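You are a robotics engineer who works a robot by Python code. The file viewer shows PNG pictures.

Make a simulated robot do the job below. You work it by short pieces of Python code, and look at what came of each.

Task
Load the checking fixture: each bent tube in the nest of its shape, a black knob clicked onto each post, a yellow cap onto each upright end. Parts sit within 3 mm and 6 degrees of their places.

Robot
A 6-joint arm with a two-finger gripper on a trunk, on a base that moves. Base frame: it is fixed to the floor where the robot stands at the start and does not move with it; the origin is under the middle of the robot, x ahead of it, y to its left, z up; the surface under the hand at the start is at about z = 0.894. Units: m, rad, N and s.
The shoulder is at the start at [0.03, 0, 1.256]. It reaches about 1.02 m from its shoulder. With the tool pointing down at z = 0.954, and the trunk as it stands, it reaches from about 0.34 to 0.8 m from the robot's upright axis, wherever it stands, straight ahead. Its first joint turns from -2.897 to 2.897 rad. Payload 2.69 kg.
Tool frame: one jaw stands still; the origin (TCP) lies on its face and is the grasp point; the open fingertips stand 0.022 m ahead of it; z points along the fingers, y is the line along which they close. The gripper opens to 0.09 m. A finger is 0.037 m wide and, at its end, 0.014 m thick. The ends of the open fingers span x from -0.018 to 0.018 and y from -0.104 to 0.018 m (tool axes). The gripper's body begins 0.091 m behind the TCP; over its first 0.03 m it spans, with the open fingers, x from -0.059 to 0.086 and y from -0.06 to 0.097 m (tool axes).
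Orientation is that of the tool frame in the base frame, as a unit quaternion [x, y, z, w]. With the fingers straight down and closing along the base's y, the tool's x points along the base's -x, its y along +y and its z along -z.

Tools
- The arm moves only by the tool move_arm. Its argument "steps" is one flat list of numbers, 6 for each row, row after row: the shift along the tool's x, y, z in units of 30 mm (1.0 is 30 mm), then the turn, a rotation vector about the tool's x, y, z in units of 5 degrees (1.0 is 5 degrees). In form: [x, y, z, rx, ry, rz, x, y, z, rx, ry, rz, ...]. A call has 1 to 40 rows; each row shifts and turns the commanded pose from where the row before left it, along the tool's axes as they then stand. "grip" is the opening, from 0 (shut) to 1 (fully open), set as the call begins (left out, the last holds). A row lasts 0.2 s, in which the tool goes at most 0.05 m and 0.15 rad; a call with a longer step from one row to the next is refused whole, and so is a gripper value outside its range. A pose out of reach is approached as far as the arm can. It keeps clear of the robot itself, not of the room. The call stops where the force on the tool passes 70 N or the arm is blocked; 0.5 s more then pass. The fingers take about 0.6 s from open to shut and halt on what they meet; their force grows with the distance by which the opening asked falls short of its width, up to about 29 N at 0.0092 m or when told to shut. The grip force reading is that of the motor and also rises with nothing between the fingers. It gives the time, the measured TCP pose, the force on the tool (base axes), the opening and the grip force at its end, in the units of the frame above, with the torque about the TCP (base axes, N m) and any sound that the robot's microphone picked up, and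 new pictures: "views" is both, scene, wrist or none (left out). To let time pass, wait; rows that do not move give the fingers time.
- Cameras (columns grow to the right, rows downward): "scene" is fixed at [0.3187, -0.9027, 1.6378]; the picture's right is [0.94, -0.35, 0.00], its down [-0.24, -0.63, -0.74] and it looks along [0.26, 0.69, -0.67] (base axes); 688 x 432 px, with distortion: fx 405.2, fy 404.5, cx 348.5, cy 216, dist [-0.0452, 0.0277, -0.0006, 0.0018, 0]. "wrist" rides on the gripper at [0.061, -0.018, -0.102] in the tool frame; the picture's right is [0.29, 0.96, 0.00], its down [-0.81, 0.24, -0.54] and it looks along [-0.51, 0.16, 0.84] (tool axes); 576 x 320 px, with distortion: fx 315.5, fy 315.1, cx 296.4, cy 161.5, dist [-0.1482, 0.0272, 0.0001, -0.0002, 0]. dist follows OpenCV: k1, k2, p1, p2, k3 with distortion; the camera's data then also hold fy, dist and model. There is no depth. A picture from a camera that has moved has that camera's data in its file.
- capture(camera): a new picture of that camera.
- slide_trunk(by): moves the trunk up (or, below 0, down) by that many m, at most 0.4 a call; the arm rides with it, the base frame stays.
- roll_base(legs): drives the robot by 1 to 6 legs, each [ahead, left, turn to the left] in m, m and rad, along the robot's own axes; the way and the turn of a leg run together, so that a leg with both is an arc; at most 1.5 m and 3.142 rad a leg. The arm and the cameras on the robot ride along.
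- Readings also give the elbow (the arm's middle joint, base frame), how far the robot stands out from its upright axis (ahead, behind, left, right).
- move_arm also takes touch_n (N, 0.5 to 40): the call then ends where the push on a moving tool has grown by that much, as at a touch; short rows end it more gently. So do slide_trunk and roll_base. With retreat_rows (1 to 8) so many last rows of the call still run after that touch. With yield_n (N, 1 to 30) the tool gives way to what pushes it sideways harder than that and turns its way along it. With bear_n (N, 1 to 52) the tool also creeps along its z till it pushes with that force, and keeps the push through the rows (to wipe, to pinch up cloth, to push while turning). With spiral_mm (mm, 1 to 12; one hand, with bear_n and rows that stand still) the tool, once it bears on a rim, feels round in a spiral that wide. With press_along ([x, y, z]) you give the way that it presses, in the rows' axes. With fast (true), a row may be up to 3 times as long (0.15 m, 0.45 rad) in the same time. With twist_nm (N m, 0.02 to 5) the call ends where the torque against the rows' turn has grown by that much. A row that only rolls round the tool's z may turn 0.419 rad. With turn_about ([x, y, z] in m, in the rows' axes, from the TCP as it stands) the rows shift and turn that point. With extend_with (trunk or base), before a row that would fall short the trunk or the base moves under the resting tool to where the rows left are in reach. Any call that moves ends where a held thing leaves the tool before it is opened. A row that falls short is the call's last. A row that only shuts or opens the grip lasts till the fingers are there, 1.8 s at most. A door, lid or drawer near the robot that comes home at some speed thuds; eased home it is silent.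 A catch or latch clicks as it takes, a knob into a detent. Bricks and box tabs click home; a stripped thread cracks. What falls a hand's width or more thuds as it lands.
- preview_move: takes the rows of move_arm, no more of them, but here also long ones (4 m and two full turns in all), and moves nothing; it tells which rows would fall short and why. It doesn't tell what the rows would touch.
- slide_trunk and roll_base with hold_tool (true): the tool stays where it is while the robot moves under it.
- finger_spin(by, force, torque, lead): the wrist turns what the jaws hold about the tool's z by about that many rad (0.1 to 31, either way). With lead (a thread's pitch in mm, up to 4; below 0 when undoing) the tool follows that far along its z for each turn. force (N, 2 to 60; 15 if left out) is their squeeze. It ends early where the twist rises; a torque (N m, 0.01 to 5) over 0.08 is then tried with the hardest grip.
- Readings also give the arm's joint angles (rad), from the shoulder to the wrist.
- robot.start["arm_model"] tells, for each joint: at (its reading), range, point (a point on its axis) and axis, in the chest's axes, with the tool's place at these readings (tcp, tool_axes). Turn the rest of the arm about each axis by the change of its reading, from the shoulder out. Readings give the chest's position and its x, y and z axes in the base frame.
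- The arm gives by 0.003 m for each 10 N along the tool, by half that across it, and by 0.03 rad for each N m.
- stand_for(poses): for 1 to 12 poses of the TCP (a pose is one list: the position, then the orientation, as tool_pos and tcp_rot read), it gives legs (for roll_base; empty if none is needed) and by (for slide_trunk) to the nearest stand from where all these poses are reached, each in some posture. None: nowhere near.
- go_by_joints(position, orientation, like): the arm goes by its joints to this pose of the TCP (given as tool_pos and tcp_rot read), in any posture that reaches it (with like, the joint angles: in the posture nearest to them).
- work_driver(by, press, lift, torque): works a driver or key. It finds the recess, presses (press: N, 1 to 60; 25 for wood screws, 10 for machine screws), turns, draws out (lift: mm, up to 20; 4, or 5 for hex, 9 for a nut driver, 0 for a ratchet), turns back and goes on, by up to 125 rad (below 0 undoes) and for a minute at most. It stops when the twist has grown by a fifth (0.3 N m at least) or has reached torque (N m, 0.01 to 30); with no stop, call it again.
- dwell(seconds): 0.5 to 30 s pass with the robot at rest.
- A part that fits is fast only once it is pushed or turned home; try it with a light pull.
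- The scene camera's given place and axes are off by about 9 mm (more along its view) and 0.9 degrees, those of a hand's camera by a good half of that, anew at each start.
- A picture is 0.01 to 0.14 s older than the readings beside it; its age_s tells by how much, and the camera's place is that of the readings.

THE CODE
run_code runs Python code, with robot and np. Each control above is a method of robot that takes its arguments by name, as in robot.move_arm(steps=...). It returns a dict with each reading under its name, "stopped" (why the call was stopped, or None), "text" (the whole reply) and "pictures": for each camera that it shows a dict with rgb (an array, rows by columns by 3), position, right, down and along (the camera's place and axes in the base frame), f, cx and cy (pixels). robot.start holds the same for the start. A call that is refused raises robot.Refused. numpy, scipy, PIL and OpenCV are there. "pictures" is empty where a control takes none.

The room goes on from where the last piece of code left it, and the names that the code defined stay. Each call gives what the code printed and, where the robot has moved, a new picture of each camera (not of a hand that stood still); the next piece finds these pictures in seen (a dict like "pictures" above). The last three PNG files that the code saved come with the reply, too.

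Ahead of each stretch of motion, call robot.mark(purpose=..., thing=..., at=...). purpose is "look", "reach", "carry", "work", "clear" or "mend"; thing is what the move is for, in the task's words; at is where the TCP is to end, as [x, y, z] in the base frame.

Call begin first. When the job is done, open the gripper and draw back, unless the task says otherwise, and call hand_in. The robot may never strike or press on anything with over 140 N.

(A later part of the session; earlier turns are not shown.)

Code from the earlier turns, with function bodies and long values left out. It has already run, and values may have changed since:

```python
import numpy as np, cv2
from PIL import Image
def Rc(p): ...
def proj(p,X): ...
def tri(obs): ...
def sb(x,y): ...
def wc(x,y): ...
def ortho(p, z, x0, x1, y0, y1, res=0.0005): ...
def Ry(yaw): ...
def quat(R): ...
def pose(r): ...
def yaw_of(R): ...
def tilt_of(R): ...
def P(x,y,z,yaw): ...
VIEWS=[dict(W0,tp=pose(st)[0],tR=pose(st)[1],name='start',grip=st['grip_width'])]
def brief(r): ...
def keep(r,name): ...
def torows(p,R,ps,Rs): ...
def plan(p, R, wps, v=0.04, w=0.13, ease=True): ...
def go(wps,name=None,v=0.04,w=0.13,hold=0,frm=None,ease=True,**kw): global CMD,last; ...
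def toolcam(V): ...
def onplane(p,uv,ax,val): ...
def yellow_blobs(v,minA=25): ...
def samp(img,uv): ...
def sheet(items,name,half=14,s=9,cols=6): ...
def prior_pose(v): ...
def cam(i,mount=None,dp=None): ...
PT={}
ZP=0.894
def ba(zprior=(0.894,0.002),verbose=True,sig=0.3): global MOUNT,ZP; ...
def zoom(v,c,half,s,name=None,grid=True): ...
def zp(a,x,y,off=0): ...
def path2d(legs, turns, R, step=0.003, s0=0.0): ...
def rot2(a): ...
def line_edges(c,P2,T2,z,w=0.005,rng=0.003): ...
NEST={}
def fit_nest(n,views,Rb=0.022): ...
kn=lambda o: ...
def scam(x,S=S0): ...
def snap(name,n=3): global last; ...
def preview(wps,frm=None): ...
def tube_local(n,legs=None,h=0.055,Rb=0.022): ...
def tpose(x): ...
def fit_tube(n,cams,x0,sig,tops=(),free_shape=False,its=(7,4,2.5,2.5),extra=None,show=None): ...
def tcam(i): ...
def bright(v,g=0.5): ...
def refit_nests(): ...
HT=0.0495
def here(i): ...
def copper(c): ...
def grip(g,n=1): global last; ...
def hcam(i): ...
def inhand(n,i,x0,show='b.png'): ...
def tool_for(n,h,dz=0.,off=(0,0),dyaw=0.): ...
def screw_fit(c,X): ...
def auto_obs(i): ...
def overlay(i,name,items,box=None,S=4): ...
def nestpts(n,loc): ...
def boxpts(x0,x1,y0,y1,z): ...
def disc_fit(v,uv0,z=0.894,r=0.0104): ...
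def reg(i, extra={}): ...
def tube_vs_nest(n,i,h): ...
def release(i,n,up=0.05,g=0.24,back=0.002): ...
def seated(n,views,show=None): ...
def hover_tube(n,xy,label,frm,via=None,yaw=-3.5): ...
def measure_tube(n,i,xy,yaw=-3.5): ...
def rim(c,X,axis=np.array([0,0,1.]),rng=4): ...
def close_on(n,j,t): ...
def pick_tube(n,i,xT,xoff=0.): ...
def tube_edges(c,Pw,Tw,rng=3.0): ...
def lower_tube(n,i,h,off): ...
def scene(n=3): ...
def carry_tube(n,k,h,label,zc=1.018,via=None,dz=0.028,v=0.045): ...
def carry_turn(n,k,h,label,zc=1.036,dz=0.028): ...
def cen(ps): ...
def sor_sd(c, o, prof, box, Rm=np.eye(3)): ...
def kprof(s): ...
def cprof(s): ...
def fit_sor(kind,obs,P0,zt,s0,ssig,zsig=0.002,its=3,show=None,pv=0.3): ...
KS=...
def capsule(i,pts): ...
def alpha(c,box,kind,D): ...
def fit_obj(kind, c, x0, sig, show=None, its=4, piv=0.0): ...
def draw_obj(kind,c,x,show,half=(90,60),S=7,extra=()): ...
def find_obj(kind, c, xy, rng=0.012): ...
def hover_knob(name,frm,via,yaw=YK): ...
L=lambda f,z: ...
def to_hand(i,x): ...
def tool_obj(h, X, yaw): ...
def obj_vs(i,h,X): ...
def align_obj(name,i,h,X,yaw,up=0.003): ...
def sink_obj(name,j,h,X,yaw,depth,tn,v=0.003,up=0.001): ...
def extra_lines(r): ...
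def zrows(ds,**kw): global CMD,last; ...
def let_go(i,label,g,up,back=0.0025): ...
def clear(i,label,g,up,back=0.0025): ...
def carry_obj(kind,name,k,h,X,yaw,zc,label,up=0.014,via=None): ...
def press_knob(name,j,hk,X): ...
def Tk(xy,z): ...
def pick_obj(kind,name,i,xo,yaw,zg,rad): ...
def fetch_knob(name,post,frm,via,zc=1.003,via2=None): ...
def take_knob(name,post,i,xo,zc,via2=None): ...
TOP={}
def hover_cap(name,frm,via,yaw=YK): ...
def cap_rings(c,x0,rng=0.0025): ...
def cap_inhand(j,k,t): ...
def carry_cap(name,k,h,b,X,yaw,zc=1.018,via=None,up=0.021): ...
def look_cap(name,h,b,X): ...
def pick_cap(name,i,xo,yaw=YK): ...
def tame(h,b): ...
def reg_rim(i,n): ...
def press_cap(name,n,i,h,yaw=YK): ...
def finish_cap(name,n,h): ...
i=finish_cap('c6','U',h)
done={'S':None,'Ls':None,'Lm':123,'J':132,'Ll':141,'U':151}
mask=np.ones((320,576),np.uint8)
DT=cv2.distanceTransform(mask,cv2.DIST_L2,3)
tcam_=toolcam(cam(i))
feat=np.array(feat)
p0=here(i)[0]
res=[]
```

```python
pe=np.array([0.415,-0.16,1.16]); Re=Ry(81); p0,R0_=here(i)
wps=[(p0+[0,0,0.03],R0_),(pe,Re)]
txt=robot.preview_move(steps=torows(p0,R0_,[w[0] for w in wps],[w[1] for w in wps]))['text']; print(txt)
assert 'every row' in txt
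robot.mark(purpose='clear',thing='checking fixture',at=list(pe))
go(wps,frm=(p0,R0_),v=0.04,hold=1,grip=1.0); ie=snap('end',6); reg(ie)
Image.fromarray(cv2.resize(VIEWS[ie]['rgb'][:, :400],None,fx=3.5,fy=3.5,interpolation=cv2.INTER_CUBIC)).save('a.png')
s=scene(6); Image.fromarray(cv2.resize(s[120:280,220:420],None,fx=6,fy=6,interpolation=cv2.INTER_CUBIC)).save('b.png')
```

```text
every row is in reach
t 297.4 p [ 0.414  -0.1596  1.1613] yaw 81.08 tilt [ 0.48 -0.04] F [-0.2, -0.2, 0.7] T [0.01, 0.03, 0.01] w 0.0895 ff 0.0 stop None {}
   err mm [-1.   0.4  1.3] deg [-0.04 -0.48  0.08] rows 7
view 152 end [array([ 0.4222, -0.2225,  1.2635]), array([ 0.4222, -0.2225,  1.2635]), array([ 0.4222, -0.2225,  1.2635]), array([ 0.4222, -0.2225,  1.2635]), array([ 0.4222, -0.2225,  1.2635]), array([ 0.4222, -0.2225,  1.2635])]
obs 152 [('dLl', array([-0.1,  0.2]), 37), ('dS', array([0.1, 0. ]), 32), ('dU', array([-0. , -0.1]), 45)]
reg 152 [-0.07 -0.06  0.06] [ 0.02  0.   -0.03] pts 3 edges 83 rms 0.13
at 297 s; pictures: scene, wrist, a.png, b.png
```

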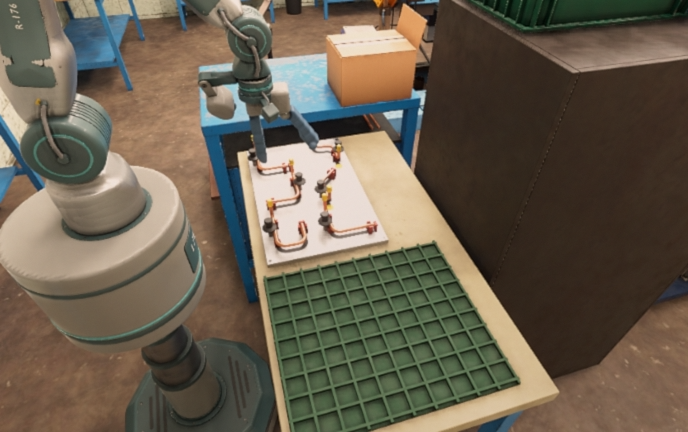

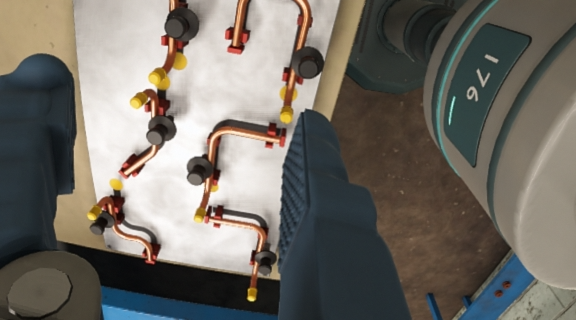

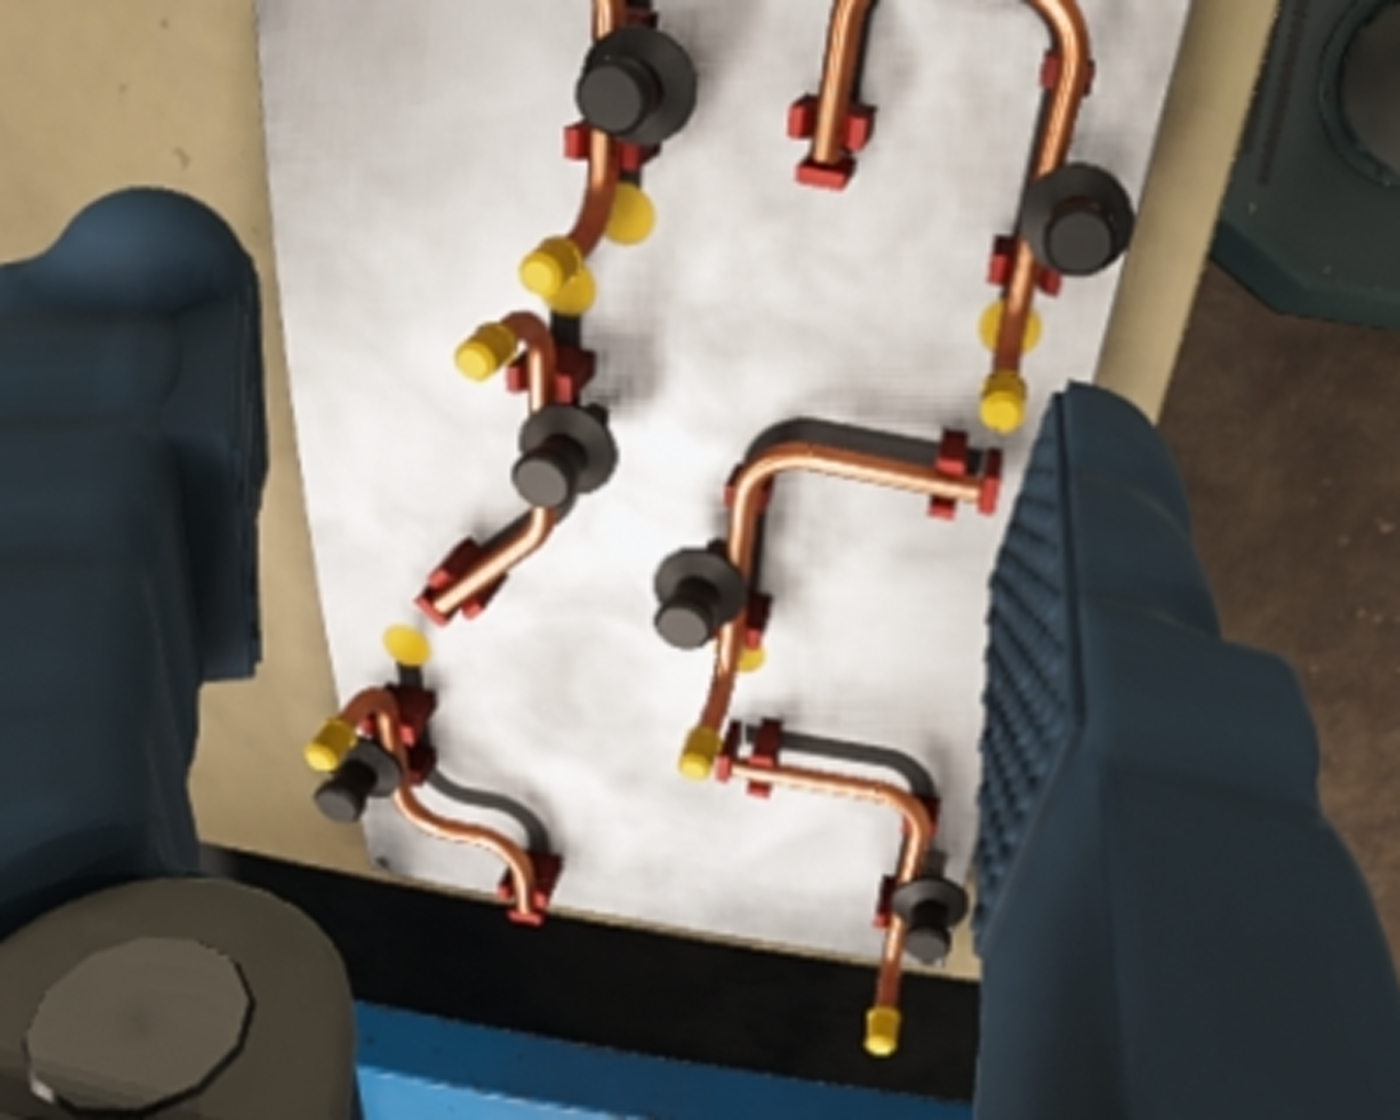

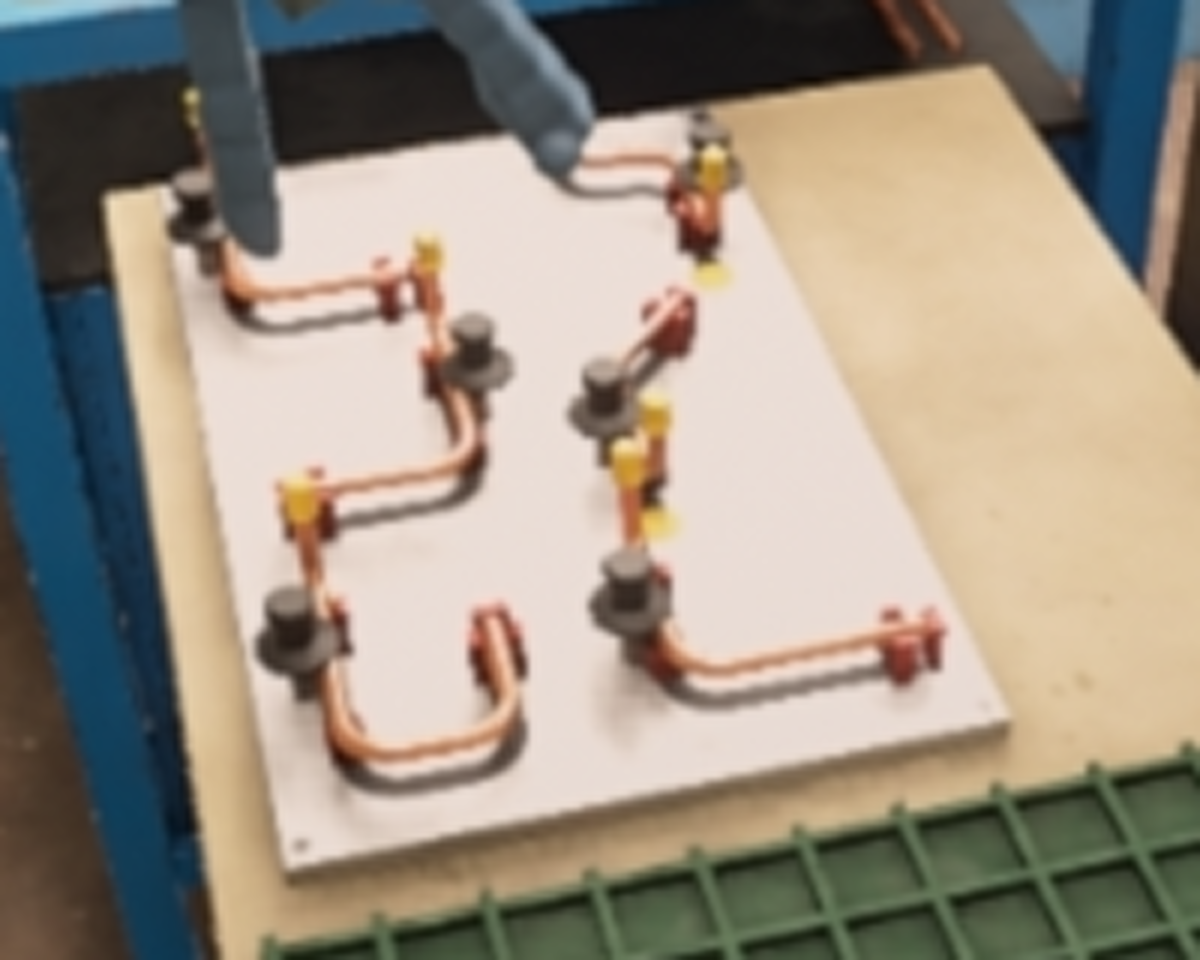

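```python
import io,contextlib
use={'S':[105,123,152],'Ls':[114,152],'Lm':[123,132,141,152],'J':[132,140,141,152],'Ll':[141,151,152],'U':[151,152]}
for n,vs in use.items():
    ob=[]
    for j in vs:
        c=cam(j); X=TOP[n]-[0,0,0.0143]
        with contextlib.redirect_stdout(io.StringIO()): t=cap_rings(c,X,rng=0.0035)
        ob.append((c,proj(c,np.r_[t[0],X[2]+0.0182]))); print('   ',n,j,((t[0]-X[:2])*1e3).round(1),'%.2f'%t[2])
    X,e=tri(ob); print(n,'cap top - (TOP+3.9mm):',((X-TOP[n]-[0,0,0.0039])*1e3).round(1),e)
# overlay of nominal parts on the last view
c=cam(ie); S=5; im=cv2.resize(c['rgb'][:, 60:340],None,fx=S,fy=S,interpolation=cv2.INTER_CUBIC)
def dot(X,col):
    for u in np.atleast_2d(proj(c,X)): cv2.circle(im,(int(round((u[0]-60+0.5)*S-0.5)),int(round((u[1]+0.5)*S-0.5))),1,col,-1)
th=np.linspace(0,2*np.pi,20,endpoint=False); ring=lambda X,r: np.array(X)+np.c_[r*np.cos(th),r*np.sin(th),0*th]
for n in TOP:
    dot(ring(TOP[n]+[0,0,0.0039],0.0045),(0,0,255)); dot(ring(TOP[n]-[0,0,0.0130],0.007),(0,0,255))
Image.fromarray(im).save('a.png')
s0=robot.start['pictures']['scene']['rgb']; Image.fromarray(np.vstack([s0,s])).resize((1032,1296)).save('b.png')
```

```text
S 105 [3.8 1.1] 0.12
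    S 123 [ 1.3 -0. ] 0.12
    S 152 [-3.8  0.1] 0.11
S cap top - (TOP+3.9mm): [ 2.4  3.  -3.6] [array([2.4, 0.7]), array([3.9, 2.2]), array([-2.4, -0.8])]
    Ls 114 [-0.   2.4] 0.11
    Ls 152 [1.9 3.8] 0.16
Ls cap top - (TOP+3.9mm): [0.9 1.6 1.6] [array([-1.7, -0.5]), array([0.6, 0.1])]
    Lm 123 [-1.   1.5] 0.14
    Lm 132 [ 0.1 -0.3] 0.04
    Lm 141 [ 1.  -0.6] 0.10
    Lm 152 [ 0.9 -3.8] 0.05
Lm cap top - (TOP+3.9mm): [ 0.4  0.2 -0.9] [array([-2.1, -3.5]), array([-0.6, -0.4]), array([ 0.6, -0.6]), array([0.7, 1.9])]
    J 132 [-3.5  3.8] 0.11
    J 140 [0.9 0. ] 0.15
    J 141 [ 0.8 -0.2] 0.11
    J 152 [-2.  -2.4] 0.08
J cap top - (TOP+3.9mm): [-2.  -1.4  3. ] [array([-6.8, -5. ]), array([3.6, 0.6]), array([ 3.2, -0.1]), array([-1. ,  1.9])]
    Ll 141 [-0.1 -0.9] 0.12
    Ll 151 [-0.4 -1.1] 0.09
    Ll 152 [-3.  -2.7] 0.07
Ll cap top - (TOP+3.9mm): [-1.2 -1.6  0. ] [array([ 1.4, -1.8]), array([ 1.3, -0.7]), array([-1.6,  0.9])]
    U 151 [ 1.1 -0.4] 0.13
    U 152 [1.  0.8] 0.07
U cap top - (TOP+3.9mm): [ -1.6  38.7 -86.1] [array([-0.4,  0.3]), array([ 0.2, -0.2])]
at 297 s; pictures: a.png, b.png
```

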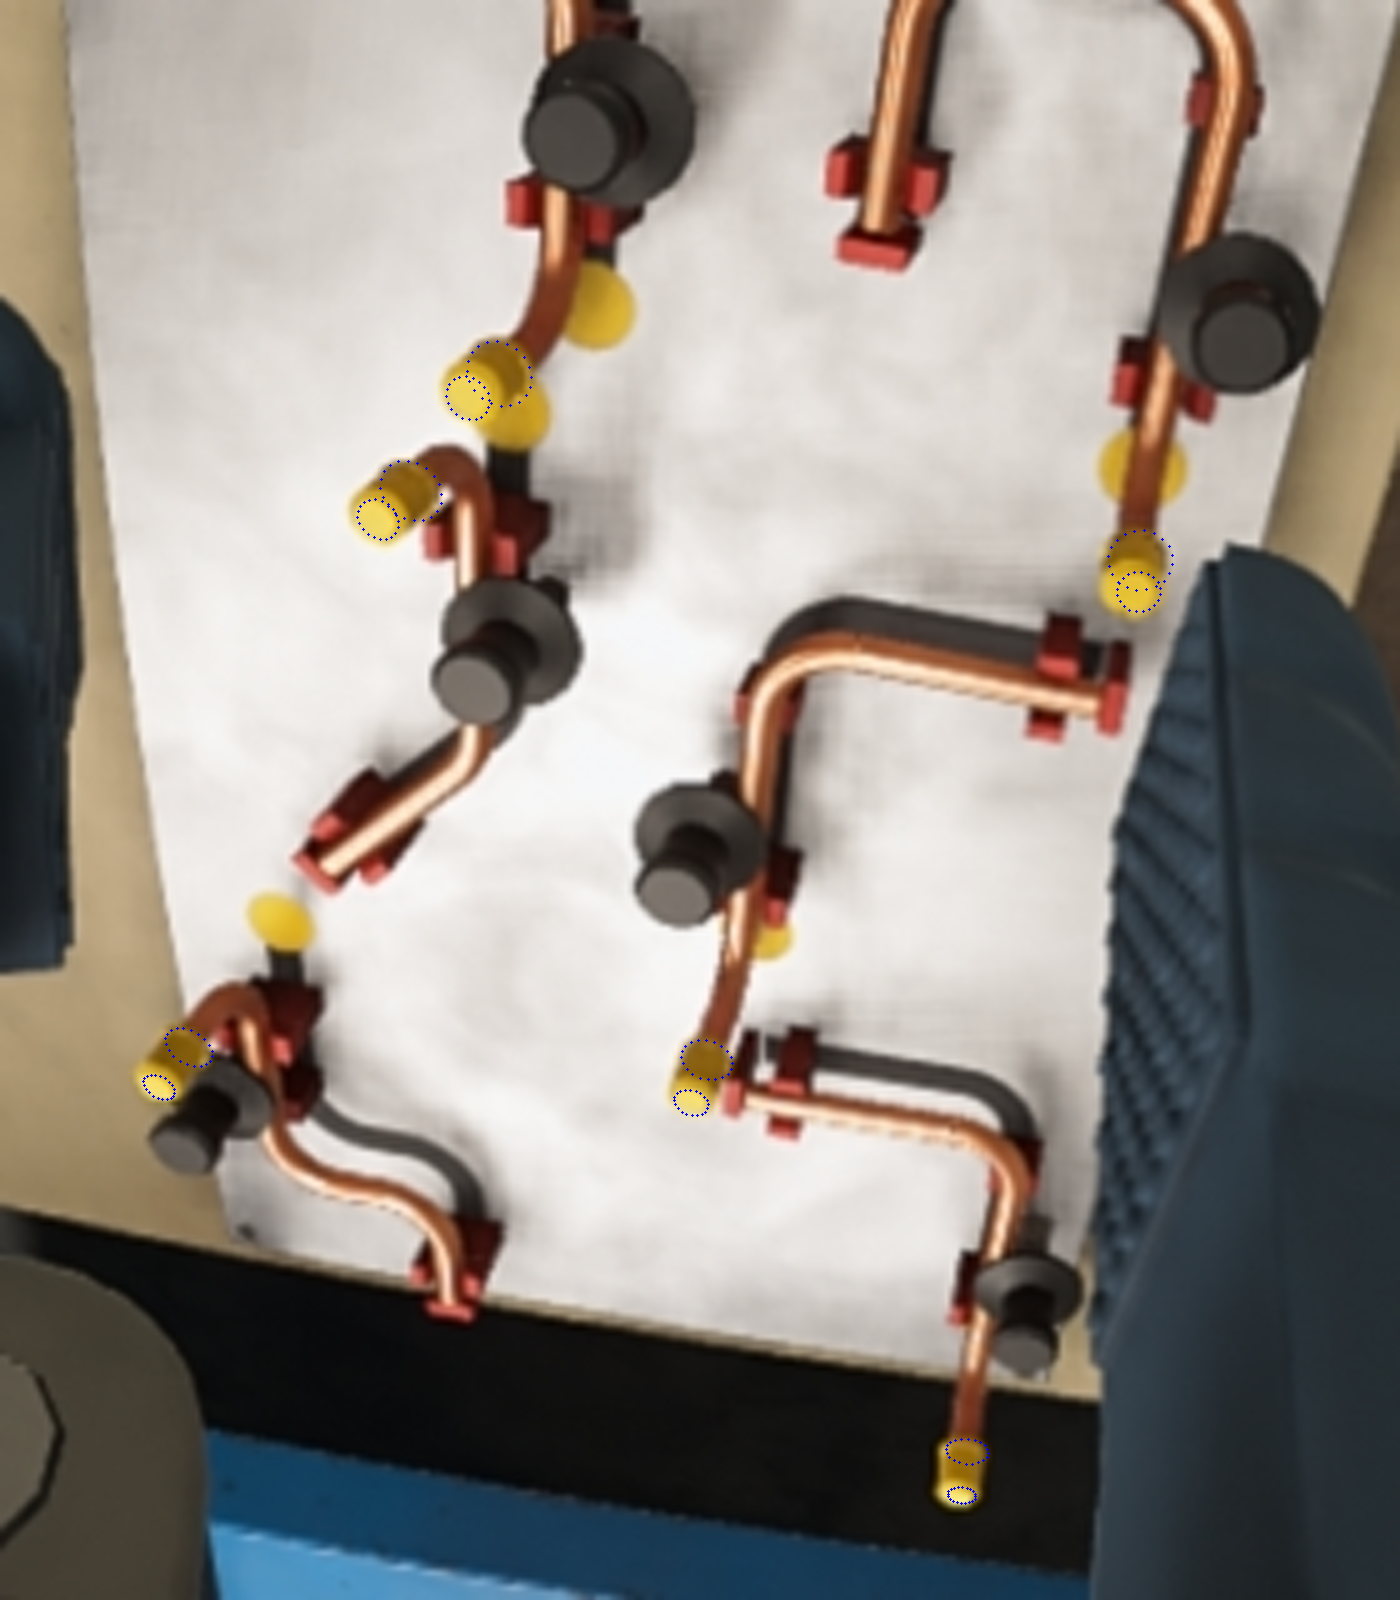

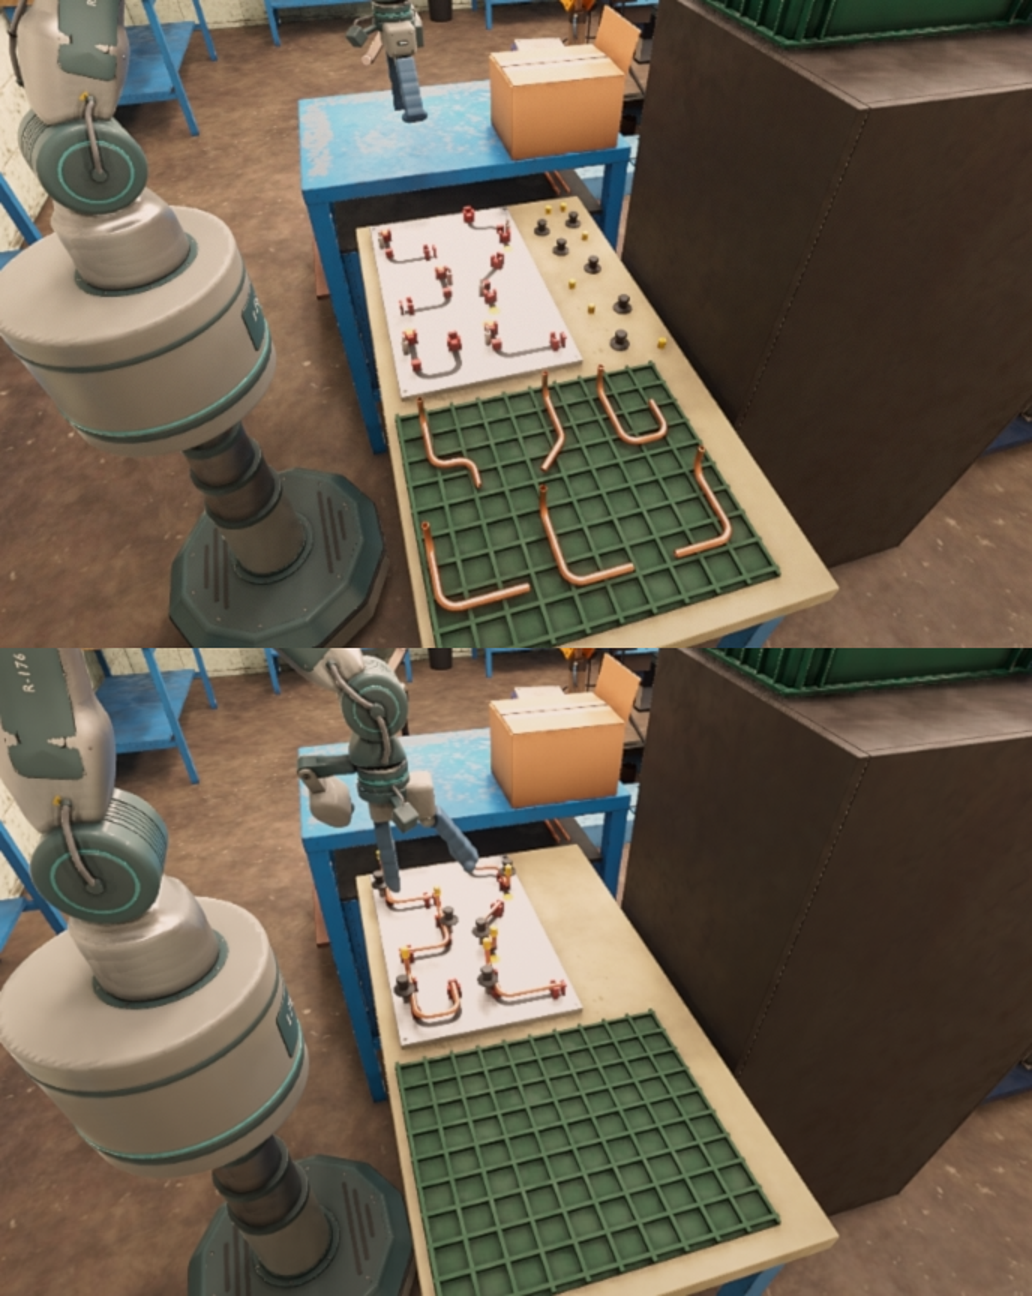

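```python
c=cam(ie)
vs={'Ls':[114,123,132,141,151,152],'Lm':[123,132,141,152],'Ll':[141,142,151,152],'U':[141,142,151,152],'S':[105,123,152],'J':[123,151,152]}
for n in TOP:
    N=NEST[n]; x0=np.r_[N[:2],ZP+0.0215,N[2],0,0]
    with contextlib.redirect_stdout(io.StringIO()):
        x=fit_tube(n,[cam(j) for j in vs[n]],x0,[.003,.003,.003,3,3,3])
        xk=fit_obj('k',c,np.r_[PT['p'+n]-[0,0,0.012],0,0],[.0005,.0005,.003,.1,.1])
        xc=fit_obj('c',c,np.r_[TOP[n]-[0,0,0.0143],0,0],[.0007,.0007,.003,.1,.1])
    print(n,'tube mm',((x[:3]-x0[:3])*1e3).round(1),'deg',(x[3:6]-x0[3:6]).round(1),'| knob mm',((xk[:3]-PT['p'+n]+[0,0,0.012])*1e3).round(1),'| cap mm',((xc[:3]-TOP[n]+[0,0,0.0143])*1e3).round(1))
im=cv2.resize(c['rgb'][:, 60:340],None,fx=S,fy=S,interpolation=cv2.INTER_CUBIC)
pr=kprof(KS)
for n in TOP:
    for r_,z_ in (pr[1],pr[-1]): dot(ring(PT['p'+n]-[0,0,0.012]+[0,0,z_],r_),(0,255,0))
    N=NEST[n]; p,t=tube_local(n); o,Rt=tpose(np.r_[N[:2],ZP+0.0215,N[2],0,0]); dot(p@Rt.T+o,(0,0,255))
Image.fromarray(im).save('a.png')
```

```text
Ls tube mm [ 0.5 -2.1  1.2] deg [ 0.6 -0.5 -0. ] | knob mm [-0.1 -0.  -1.3] | cap mm [0. 0. 0.]
Lm tube mm [ 0.4 -2.7 -1.4] deg [-0.6 -2.3  0.1] | knob mm [-0.2  0.  -1.4] | cap mm [-0.1  0.  -0.9]
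Ll tube mm [ 0.1 -0.7  0.4] deg [-0.4  0.1 -0.6] | knob mm [-0.2 -0.1 -1.5] | cap mm [ 0.1 -0.1 -0.9]
U tube mm [ 0.7 -1.3  3.4] deg [-0.   0.5  0.1] | knob mm [ 0.7 -1.   3.1] | cap mm [1.4 0.3 0.7]
S tube mm [0.8 0.9 0.9] deg [ 0.8  0.1 -0.3] | knob mm [-0.1 -0.  -1.2] | cap mm [ 0.4 -0.4 -1.8]
J tube mm [-2.8 -2.2  5.7] deg [-0.8  2.2 -0.1] | knob mm [-0.1 -0.  -1.1] | cap mm [ 0.3 -0.   0.3]
at 297 s; pictures: a.png
```

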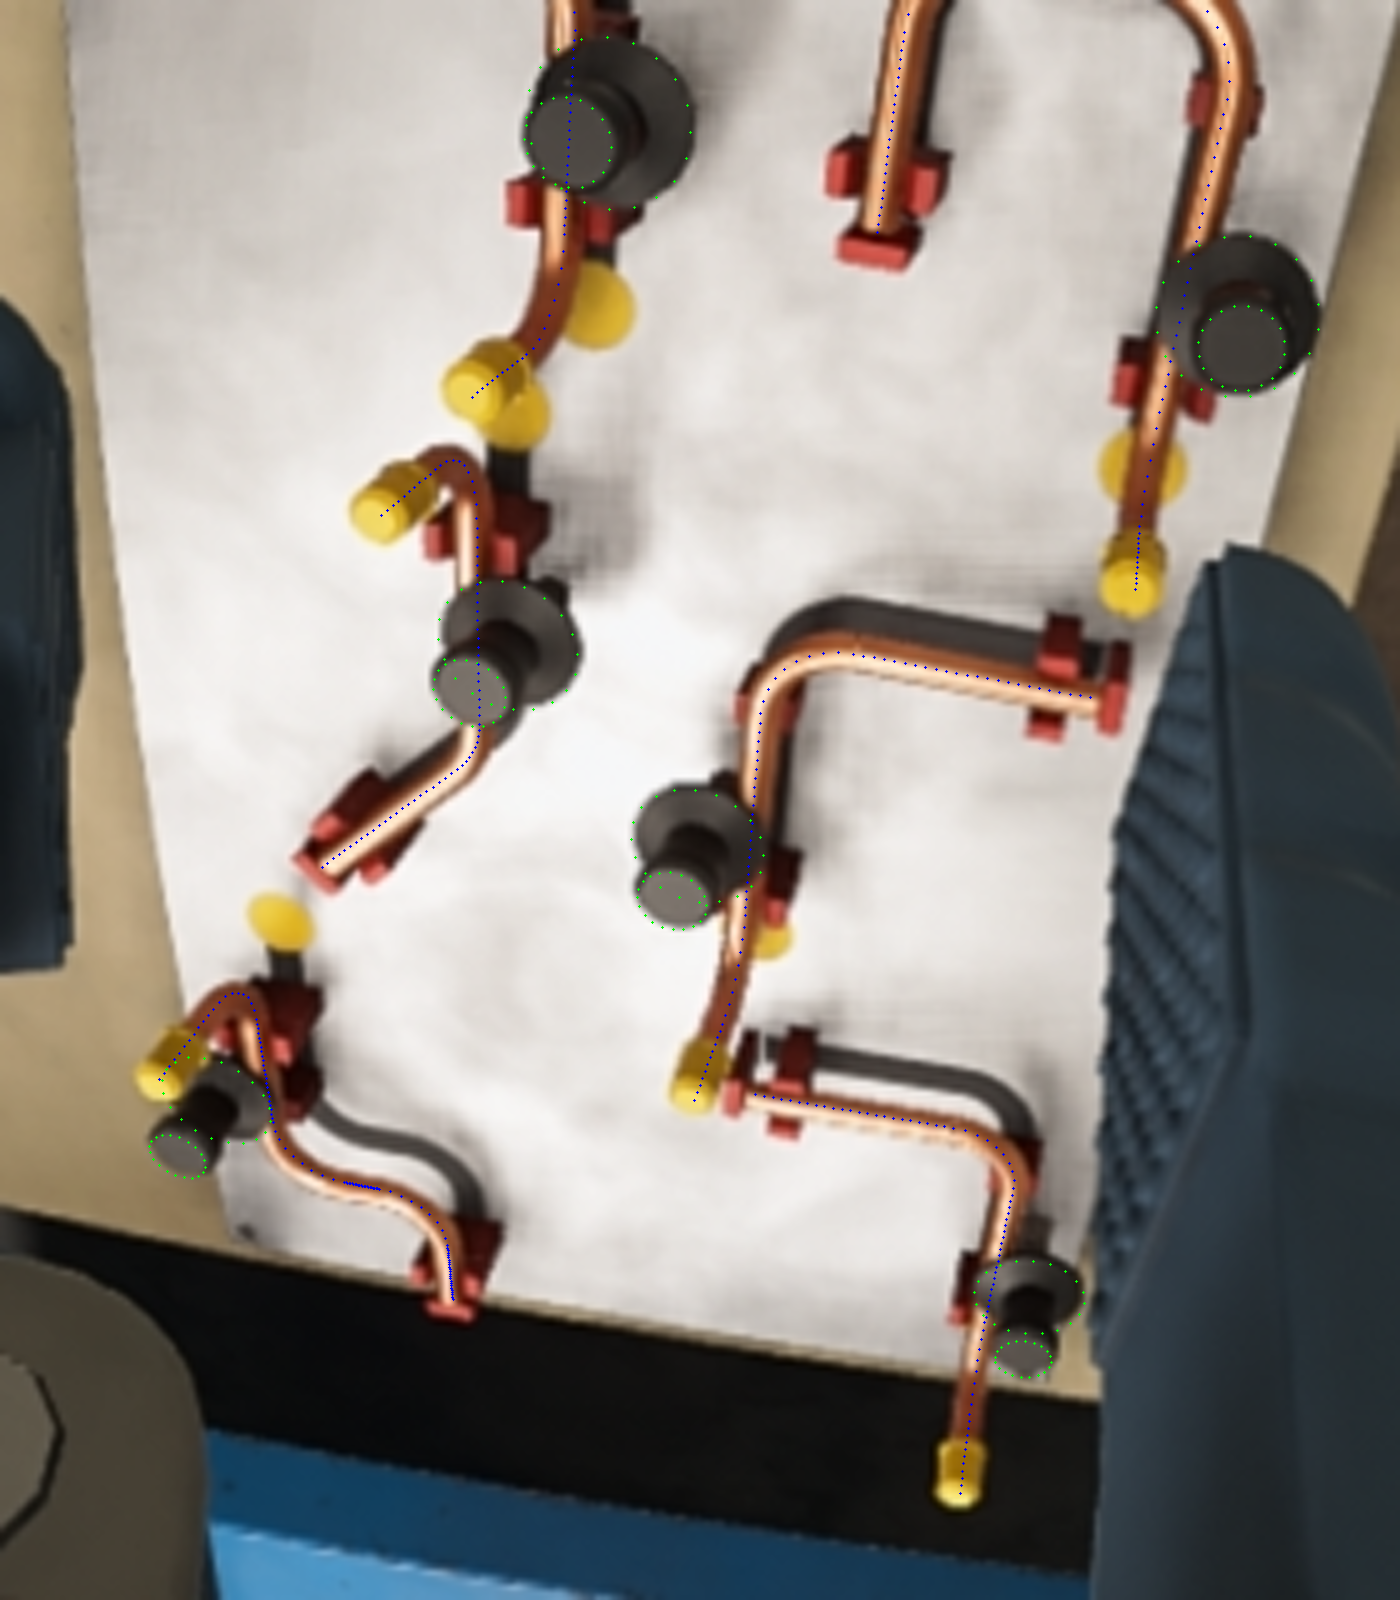

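```python
def ov(j,n,half=(95,70),S=4,cen=None):
    c=cam(j); N=NEST[n]; p,t=tube_local(n); o,Rt=tpose(np.r_[N[:2],ZP+0.0215,N[2],0,0]); Pw=p@Rt.T+o; Tw=t@Rt.T
    u0=proj(c,cen if cen is not None else Pw[len(Pw)//2]); u0=np.clip(u0,half,[576-half[0],320-half[1]])
    im,(x0,y0,_)=zoom(c,u0,half,S,grid=False)
    def d(X,col):
        for u in np.atleast_2d(proj(c,X)):
            if np.abs(u).max()<2000: cv2.circle(im,(int(round((u[0]-x0)*S)),int(round((u[1]-y0)*S))),1,col,-1)
    nn=np.cross(Tw,Pw-c['position']); nn/=np.linalg.norm(nn,axis=1)[:,None]
    d((Pw+nn*0.00475)[::2],(0,90,255)); d((Pw-nn*0.00475)[::2],(0,90,255))
    for r_,z_ in (pr[1],pr[-1]): d(ring(PT['p'+n]-[0,0,0.0132]+[0,0,z_],r_),(0,255,0))
    cv2.putText(im,'%s %d'%(n,j),(5,18),0,0.6,(255,0,0),2); return im
Image.fromarray(np.vstack([np.hstack([ov(151,'J',(95,95)),ov(146,'J',(95,95))]),np.hstack([ov(133,'J',(95,95)),ov(152,'J',(95,95))])])).save('a.png')
Image.fromarray(np.vstack([np.hstack([ov(142,'U',(95,95)),ov(141,'U',(95,95),cen=PT['pU'])]),np.hstack([ov(151,'U',(95,95),cen=PT['pU']),ov(152,'U',(95,95))])])).save('b.png')
for j in (142,151,146):
    xk=fit_obj('k',cam(j),np.r_[PT['pU']-[0,0,0.012],0,0],[.0005,.0005,.003,.1,.1]); print(j,((xk[:3]-PT['pU']+[0,0,0.012])*1e3).round(1))
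```

```text
k fit [ 0.3961 -0.1438  0.9192] [-0.   -0.05] sd [0.21 0.45 0.33 0.1  0.11] npx 637 rms 0.11
142 [-0.2  0.  -1.5]
k fit [ 0.3968 -0.1446  0.9226] [-0.    0.01] sd [0.12 0.13 0.64 0.1  0.1 ] npx 603 rms 0.11
151 [ 0.4 -0.7  1.8]
k fit [ 0.3967 -0.1447  0.9238] [-0.    0.01] sd [0.11 0.12 0.62 0.1  0.1 ] npx 635 rms 0.13
146 [ 0.4 -0.9  3.1]
at 297 s; pictures: a.png, b.png
```

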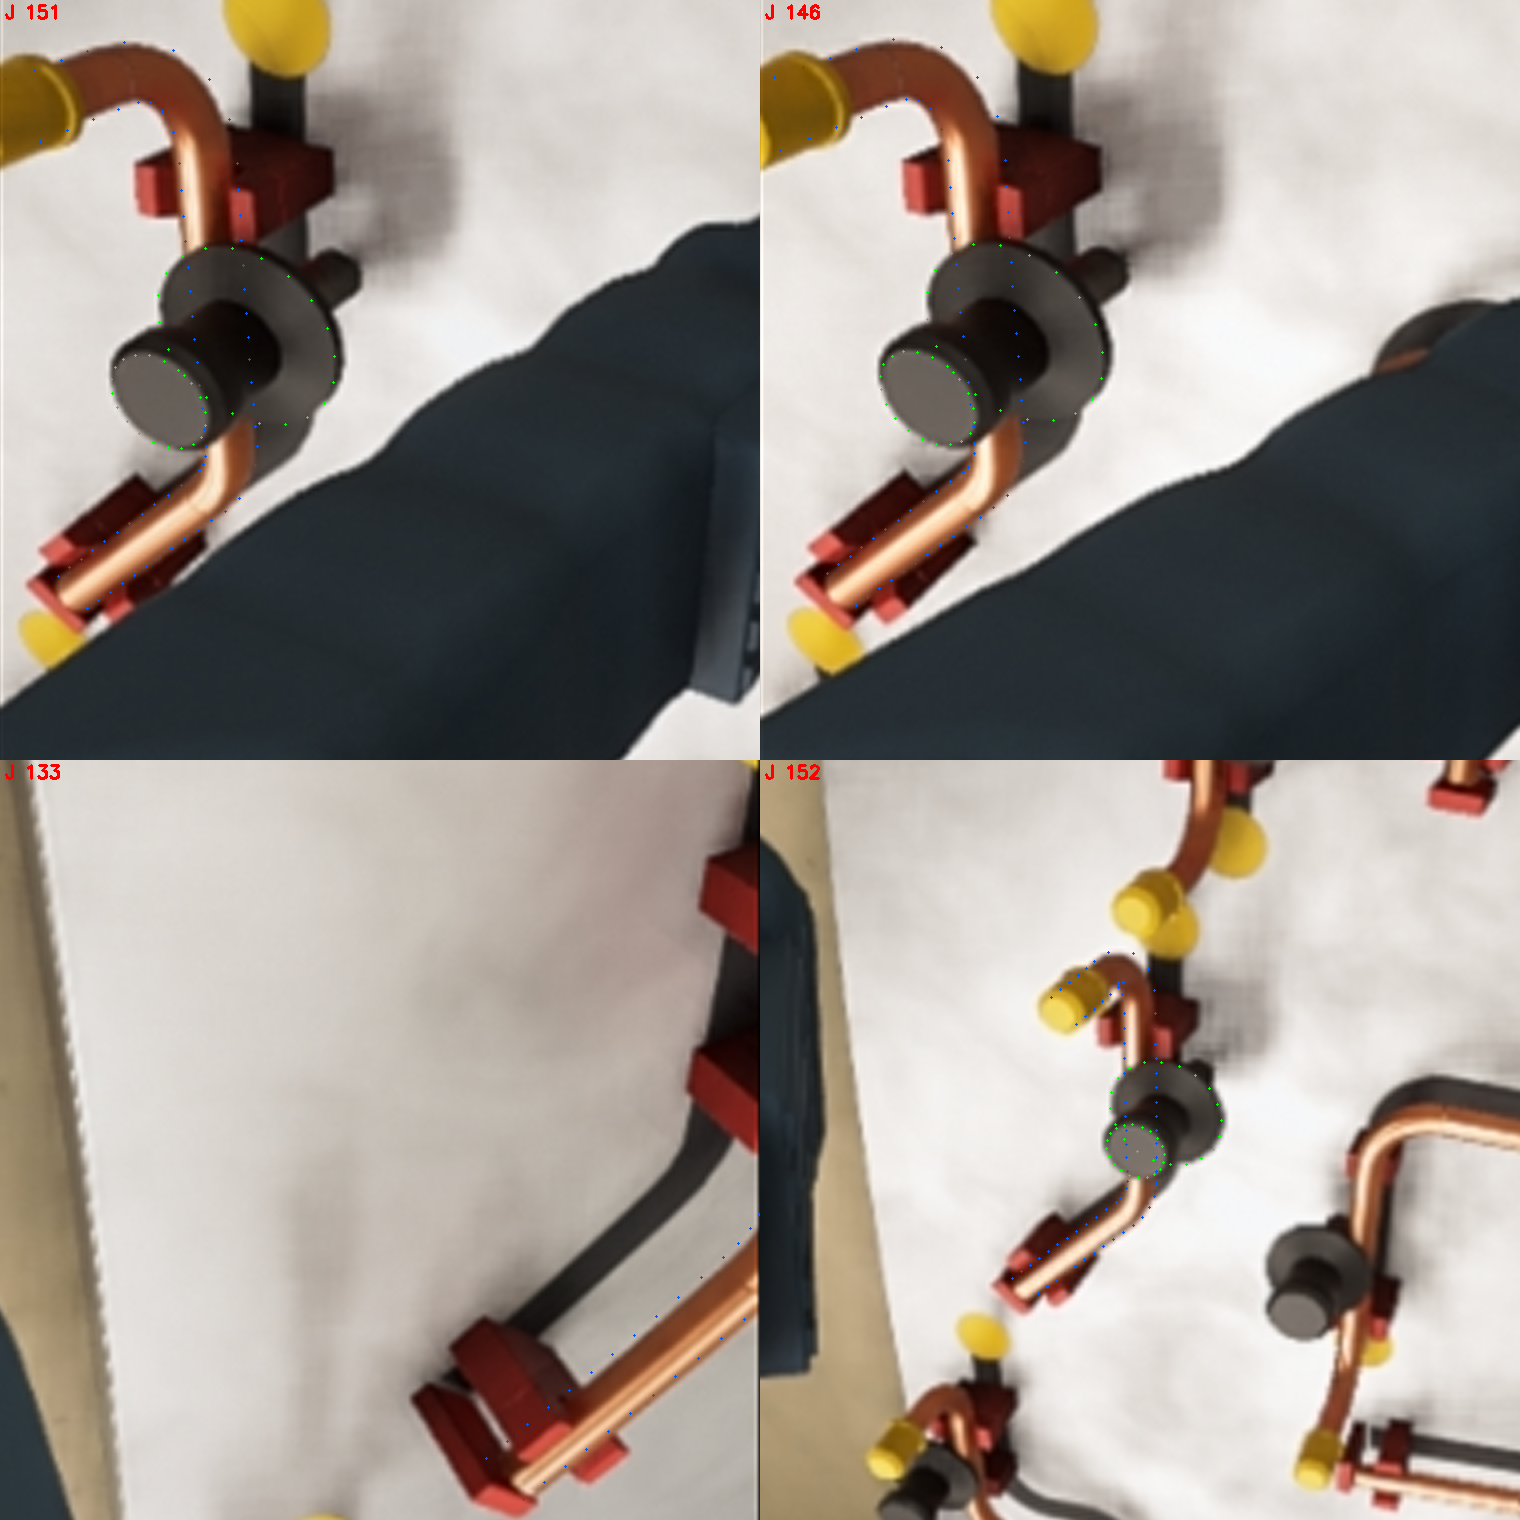

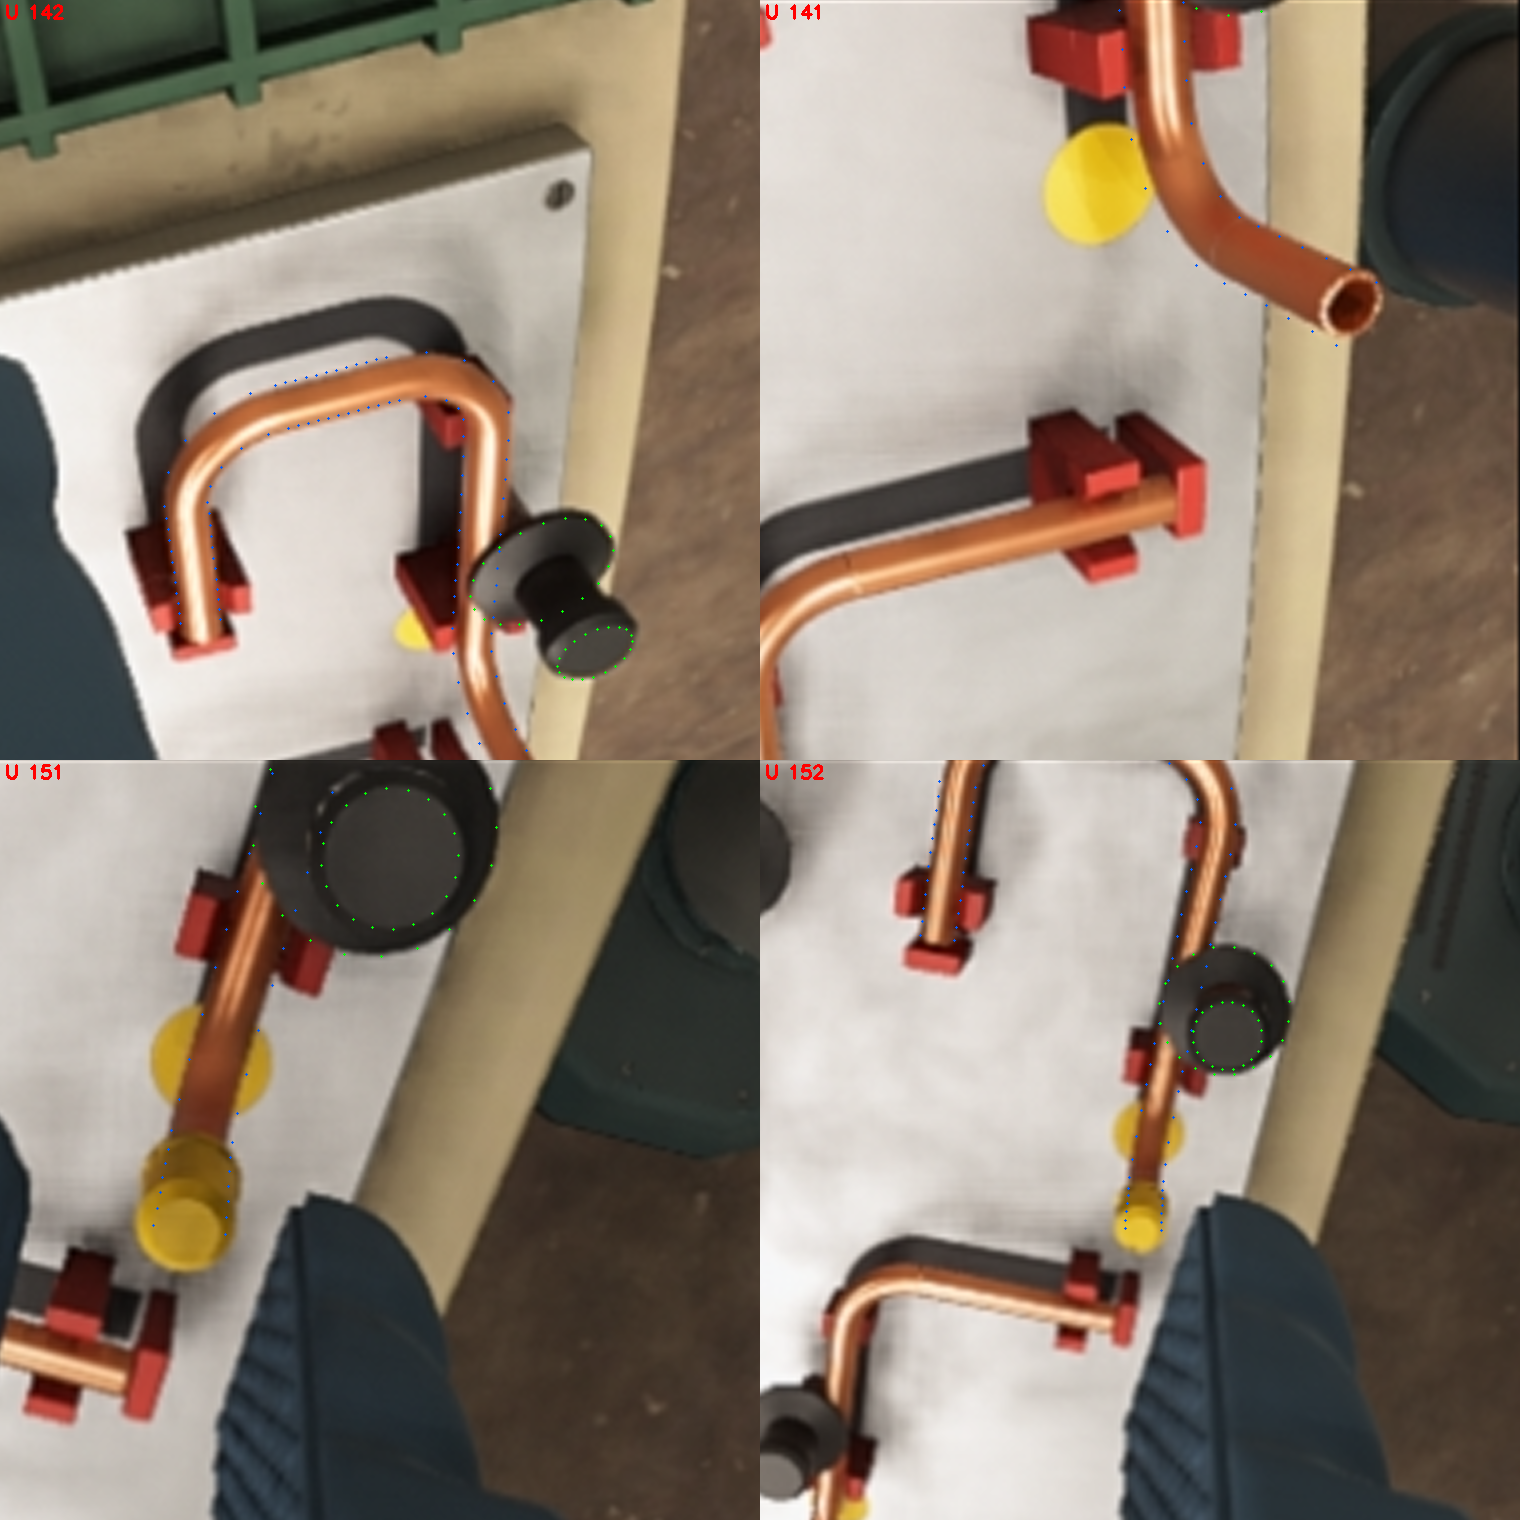

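```python
reg(133)
for n,vv in (('J',[133,146,151,152]),('J',[133,151]),('U',[141,142,152])):
    N=NEST[n]; x0=np.r_[N[:2],ZP+0.0215,N[2],0,0]
    tp=[]
    if n=='J':
        for j in (140,141):
            with contextlib.redirect_stdout(io.StringIO()): t=cap_rings(cam(j),TOP[n]-[0,0,0.0143],rng=0.002)
            print(j,((t[0]-TOP[n][:2])*1e3).round(1))
    x=fit_tube(n,[cam(j) for j in vv],x0,[.002,.002,.002,2,2,2],show='a.png' if vv==[133,151] else None)
    p,t=tube_local(n); o,Rt=tpose(x[:6]); o0,Rt0=tpose(x0); D=(p@Rt.T+o-(p@Rt0.T+o0))*1e3
    print('   top',D[0].round(1),'bend',D[20].round(1),'mid',D[(20+len(D))//2].round(1),'far end',D[-1].round(1))
```

```text
obs 133 [('dS', array([ 0.2, -0.1]), 34)]
reg 133 [ 0.03 -0.02  0.09] [-0.02  0.03 -0.03] pts 1 edges 32 rms 0.20
140 [0.9 0. ]
141 [ 0.8 -0.2]
J pose [ 0.573  -0.0923  0.9143] [86.22 -0.04  0.18] shape [0.0901 0.022  0.0495] sd [0.72 0.6  1.1 ] [0.28 0.53 0.73] n [12, 17, 16, 2] r 0.0047 rms px 0.33
   top [ 0.8 -0.   1. ] bend [0.4 0.  1. ] mid [-0.2  0.1  1.1] far end [-0.6  0.5  0.9]
140 [0.9 0. ]
141 [ 0.8 -0.2]
J pose [ 0.5726 -0.0925  0.9147] [86.14  0.24 -0.04] shape [0.0901 0.022  0.0495] sd [0.88 0.72 1.33] [0.36 0.64 0.96] n [11, 16] r 0.0047 rms px 0.26
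   top [0.2 0.  1.5] bend [ 0.1 -0.2  1.4] mid [-0.4 -0.2  1.1] far end [-0.7  0.2  1. ]
U pose [ 0.4122 -0.0963  0.916 ] [-94.04   0.26   0.04] shape [0.1152 0.0696 0.022  0.0495] sd [0.28 0.39 0.77] [0.19 0.52 0.34] n [9, 43, 15] r 0.0048 rms px 0.28
   top [ 0.3 -1.5  2.8] bend [ 0.5 -1.3  2.7] mid [ 0.7 -1.2  2.3] far end [ 0.5 -1.1  2.6]
at 297 s; pictures: a.png
```

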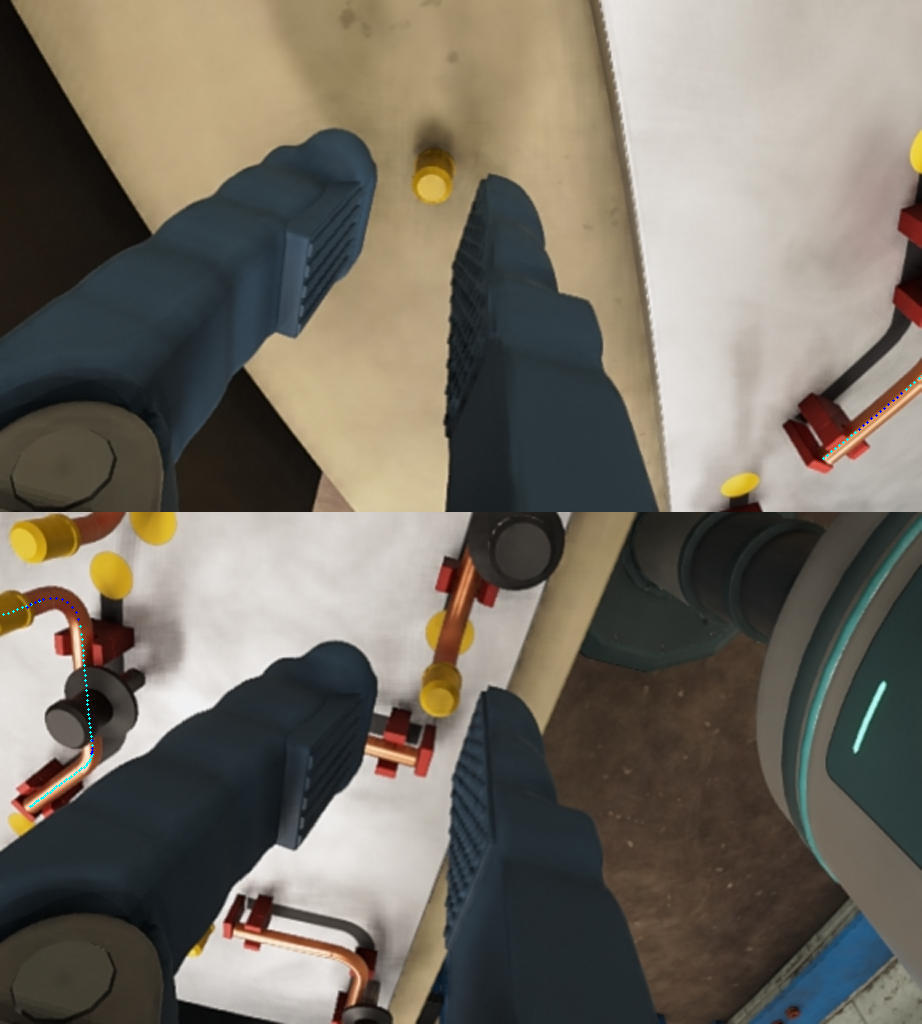

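```python
ob=[]
for j in (136,141,146):
    c=cam(j); uv,sc=rim(c,TOP['U'],rng=5); print(j,(uv-proj(c,TOP['U'])).round(2),round(sc,2)); ob.append((c,uv))
X,e=tri(ob); print('U rim',X,((X-TOP['U'])*1e3).round(1),e,'nominal z',ZP+0.0215+HT,HT)
N=NEST['U']; x0=np.r_[N[:2],ZP+0.0215,N[2],0,0]
x=fit_tube('U',[cam(j) for j in (136,141,142,146,152)],x0,[.002,.002,.002,2,2,2],free_shape=True)
for n in ('Ll','Lm','Ls'):
    N=NEST[n]; xx=fit_tube(n,[cam(j) for j in (132,136,141,142,146,152)],np.r_[N[:2],ZP+0.0215,N[2],0,0],[.002,.002,.002,2,2,2])
```

```text
136 [-0.5   0.25] 0.6
141 [-0.1   0.25] 0.58
146 [1.   0.25] 0.57
U rim [ 0.4105 -0.0948  0.9634] [-0.6  0.6 -1.1] [array([ 0.2, -0.1]), array([-0.2, -0.1]), array([-0.1,  0.2])] nominal z 0.9627488547520603 0.0495
U pose [ 0.4114 -0.0958  0.9143] [-93.49  -0.69   0.61] shape [0.1166 0.07   0.0225 0.0495] sd [0.22 0.29 0.58] [0.23 0.43 0.36] n [9, 9, 44, 14, 14] r 0.0048 rms px 0.35
Ll pose [ 0.5494 -0.123   0.9165] [-93.64  -0.11   0.17] shape [0.0883 0.022  0.0495] sd [0.38 0.73 2.45] [0.84 1.51 0.61] n [9, 13, 4, 0, 0, 4] r 0.0046 rms px 0.57
Lm pose [0.5093 0.0612 0.9133] [-95.05  -0.84   0.23] shape [0.1098 0.022  0.0495] sd [0.21 0.25 1.39] [0.23 0.75 0.37] n [22, 22, 25, 15, 0, 23] r 0.0047 rms px 0.53
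Ls pose [0.4315 0.2194 0.9159] [-93.37  -0.95  -0.33] shape [0.11   0.022  0.0495] sd [0.61 1.38 2.  ] [0.57 1.29 0.5 ] n [20, 20, 20, 0, 5, 18] r 0.0047 rms px 1.03
at 297 s; pictures: none, as the robot has not moved
```

Request:
hand_in()

```text
Handed in.
```

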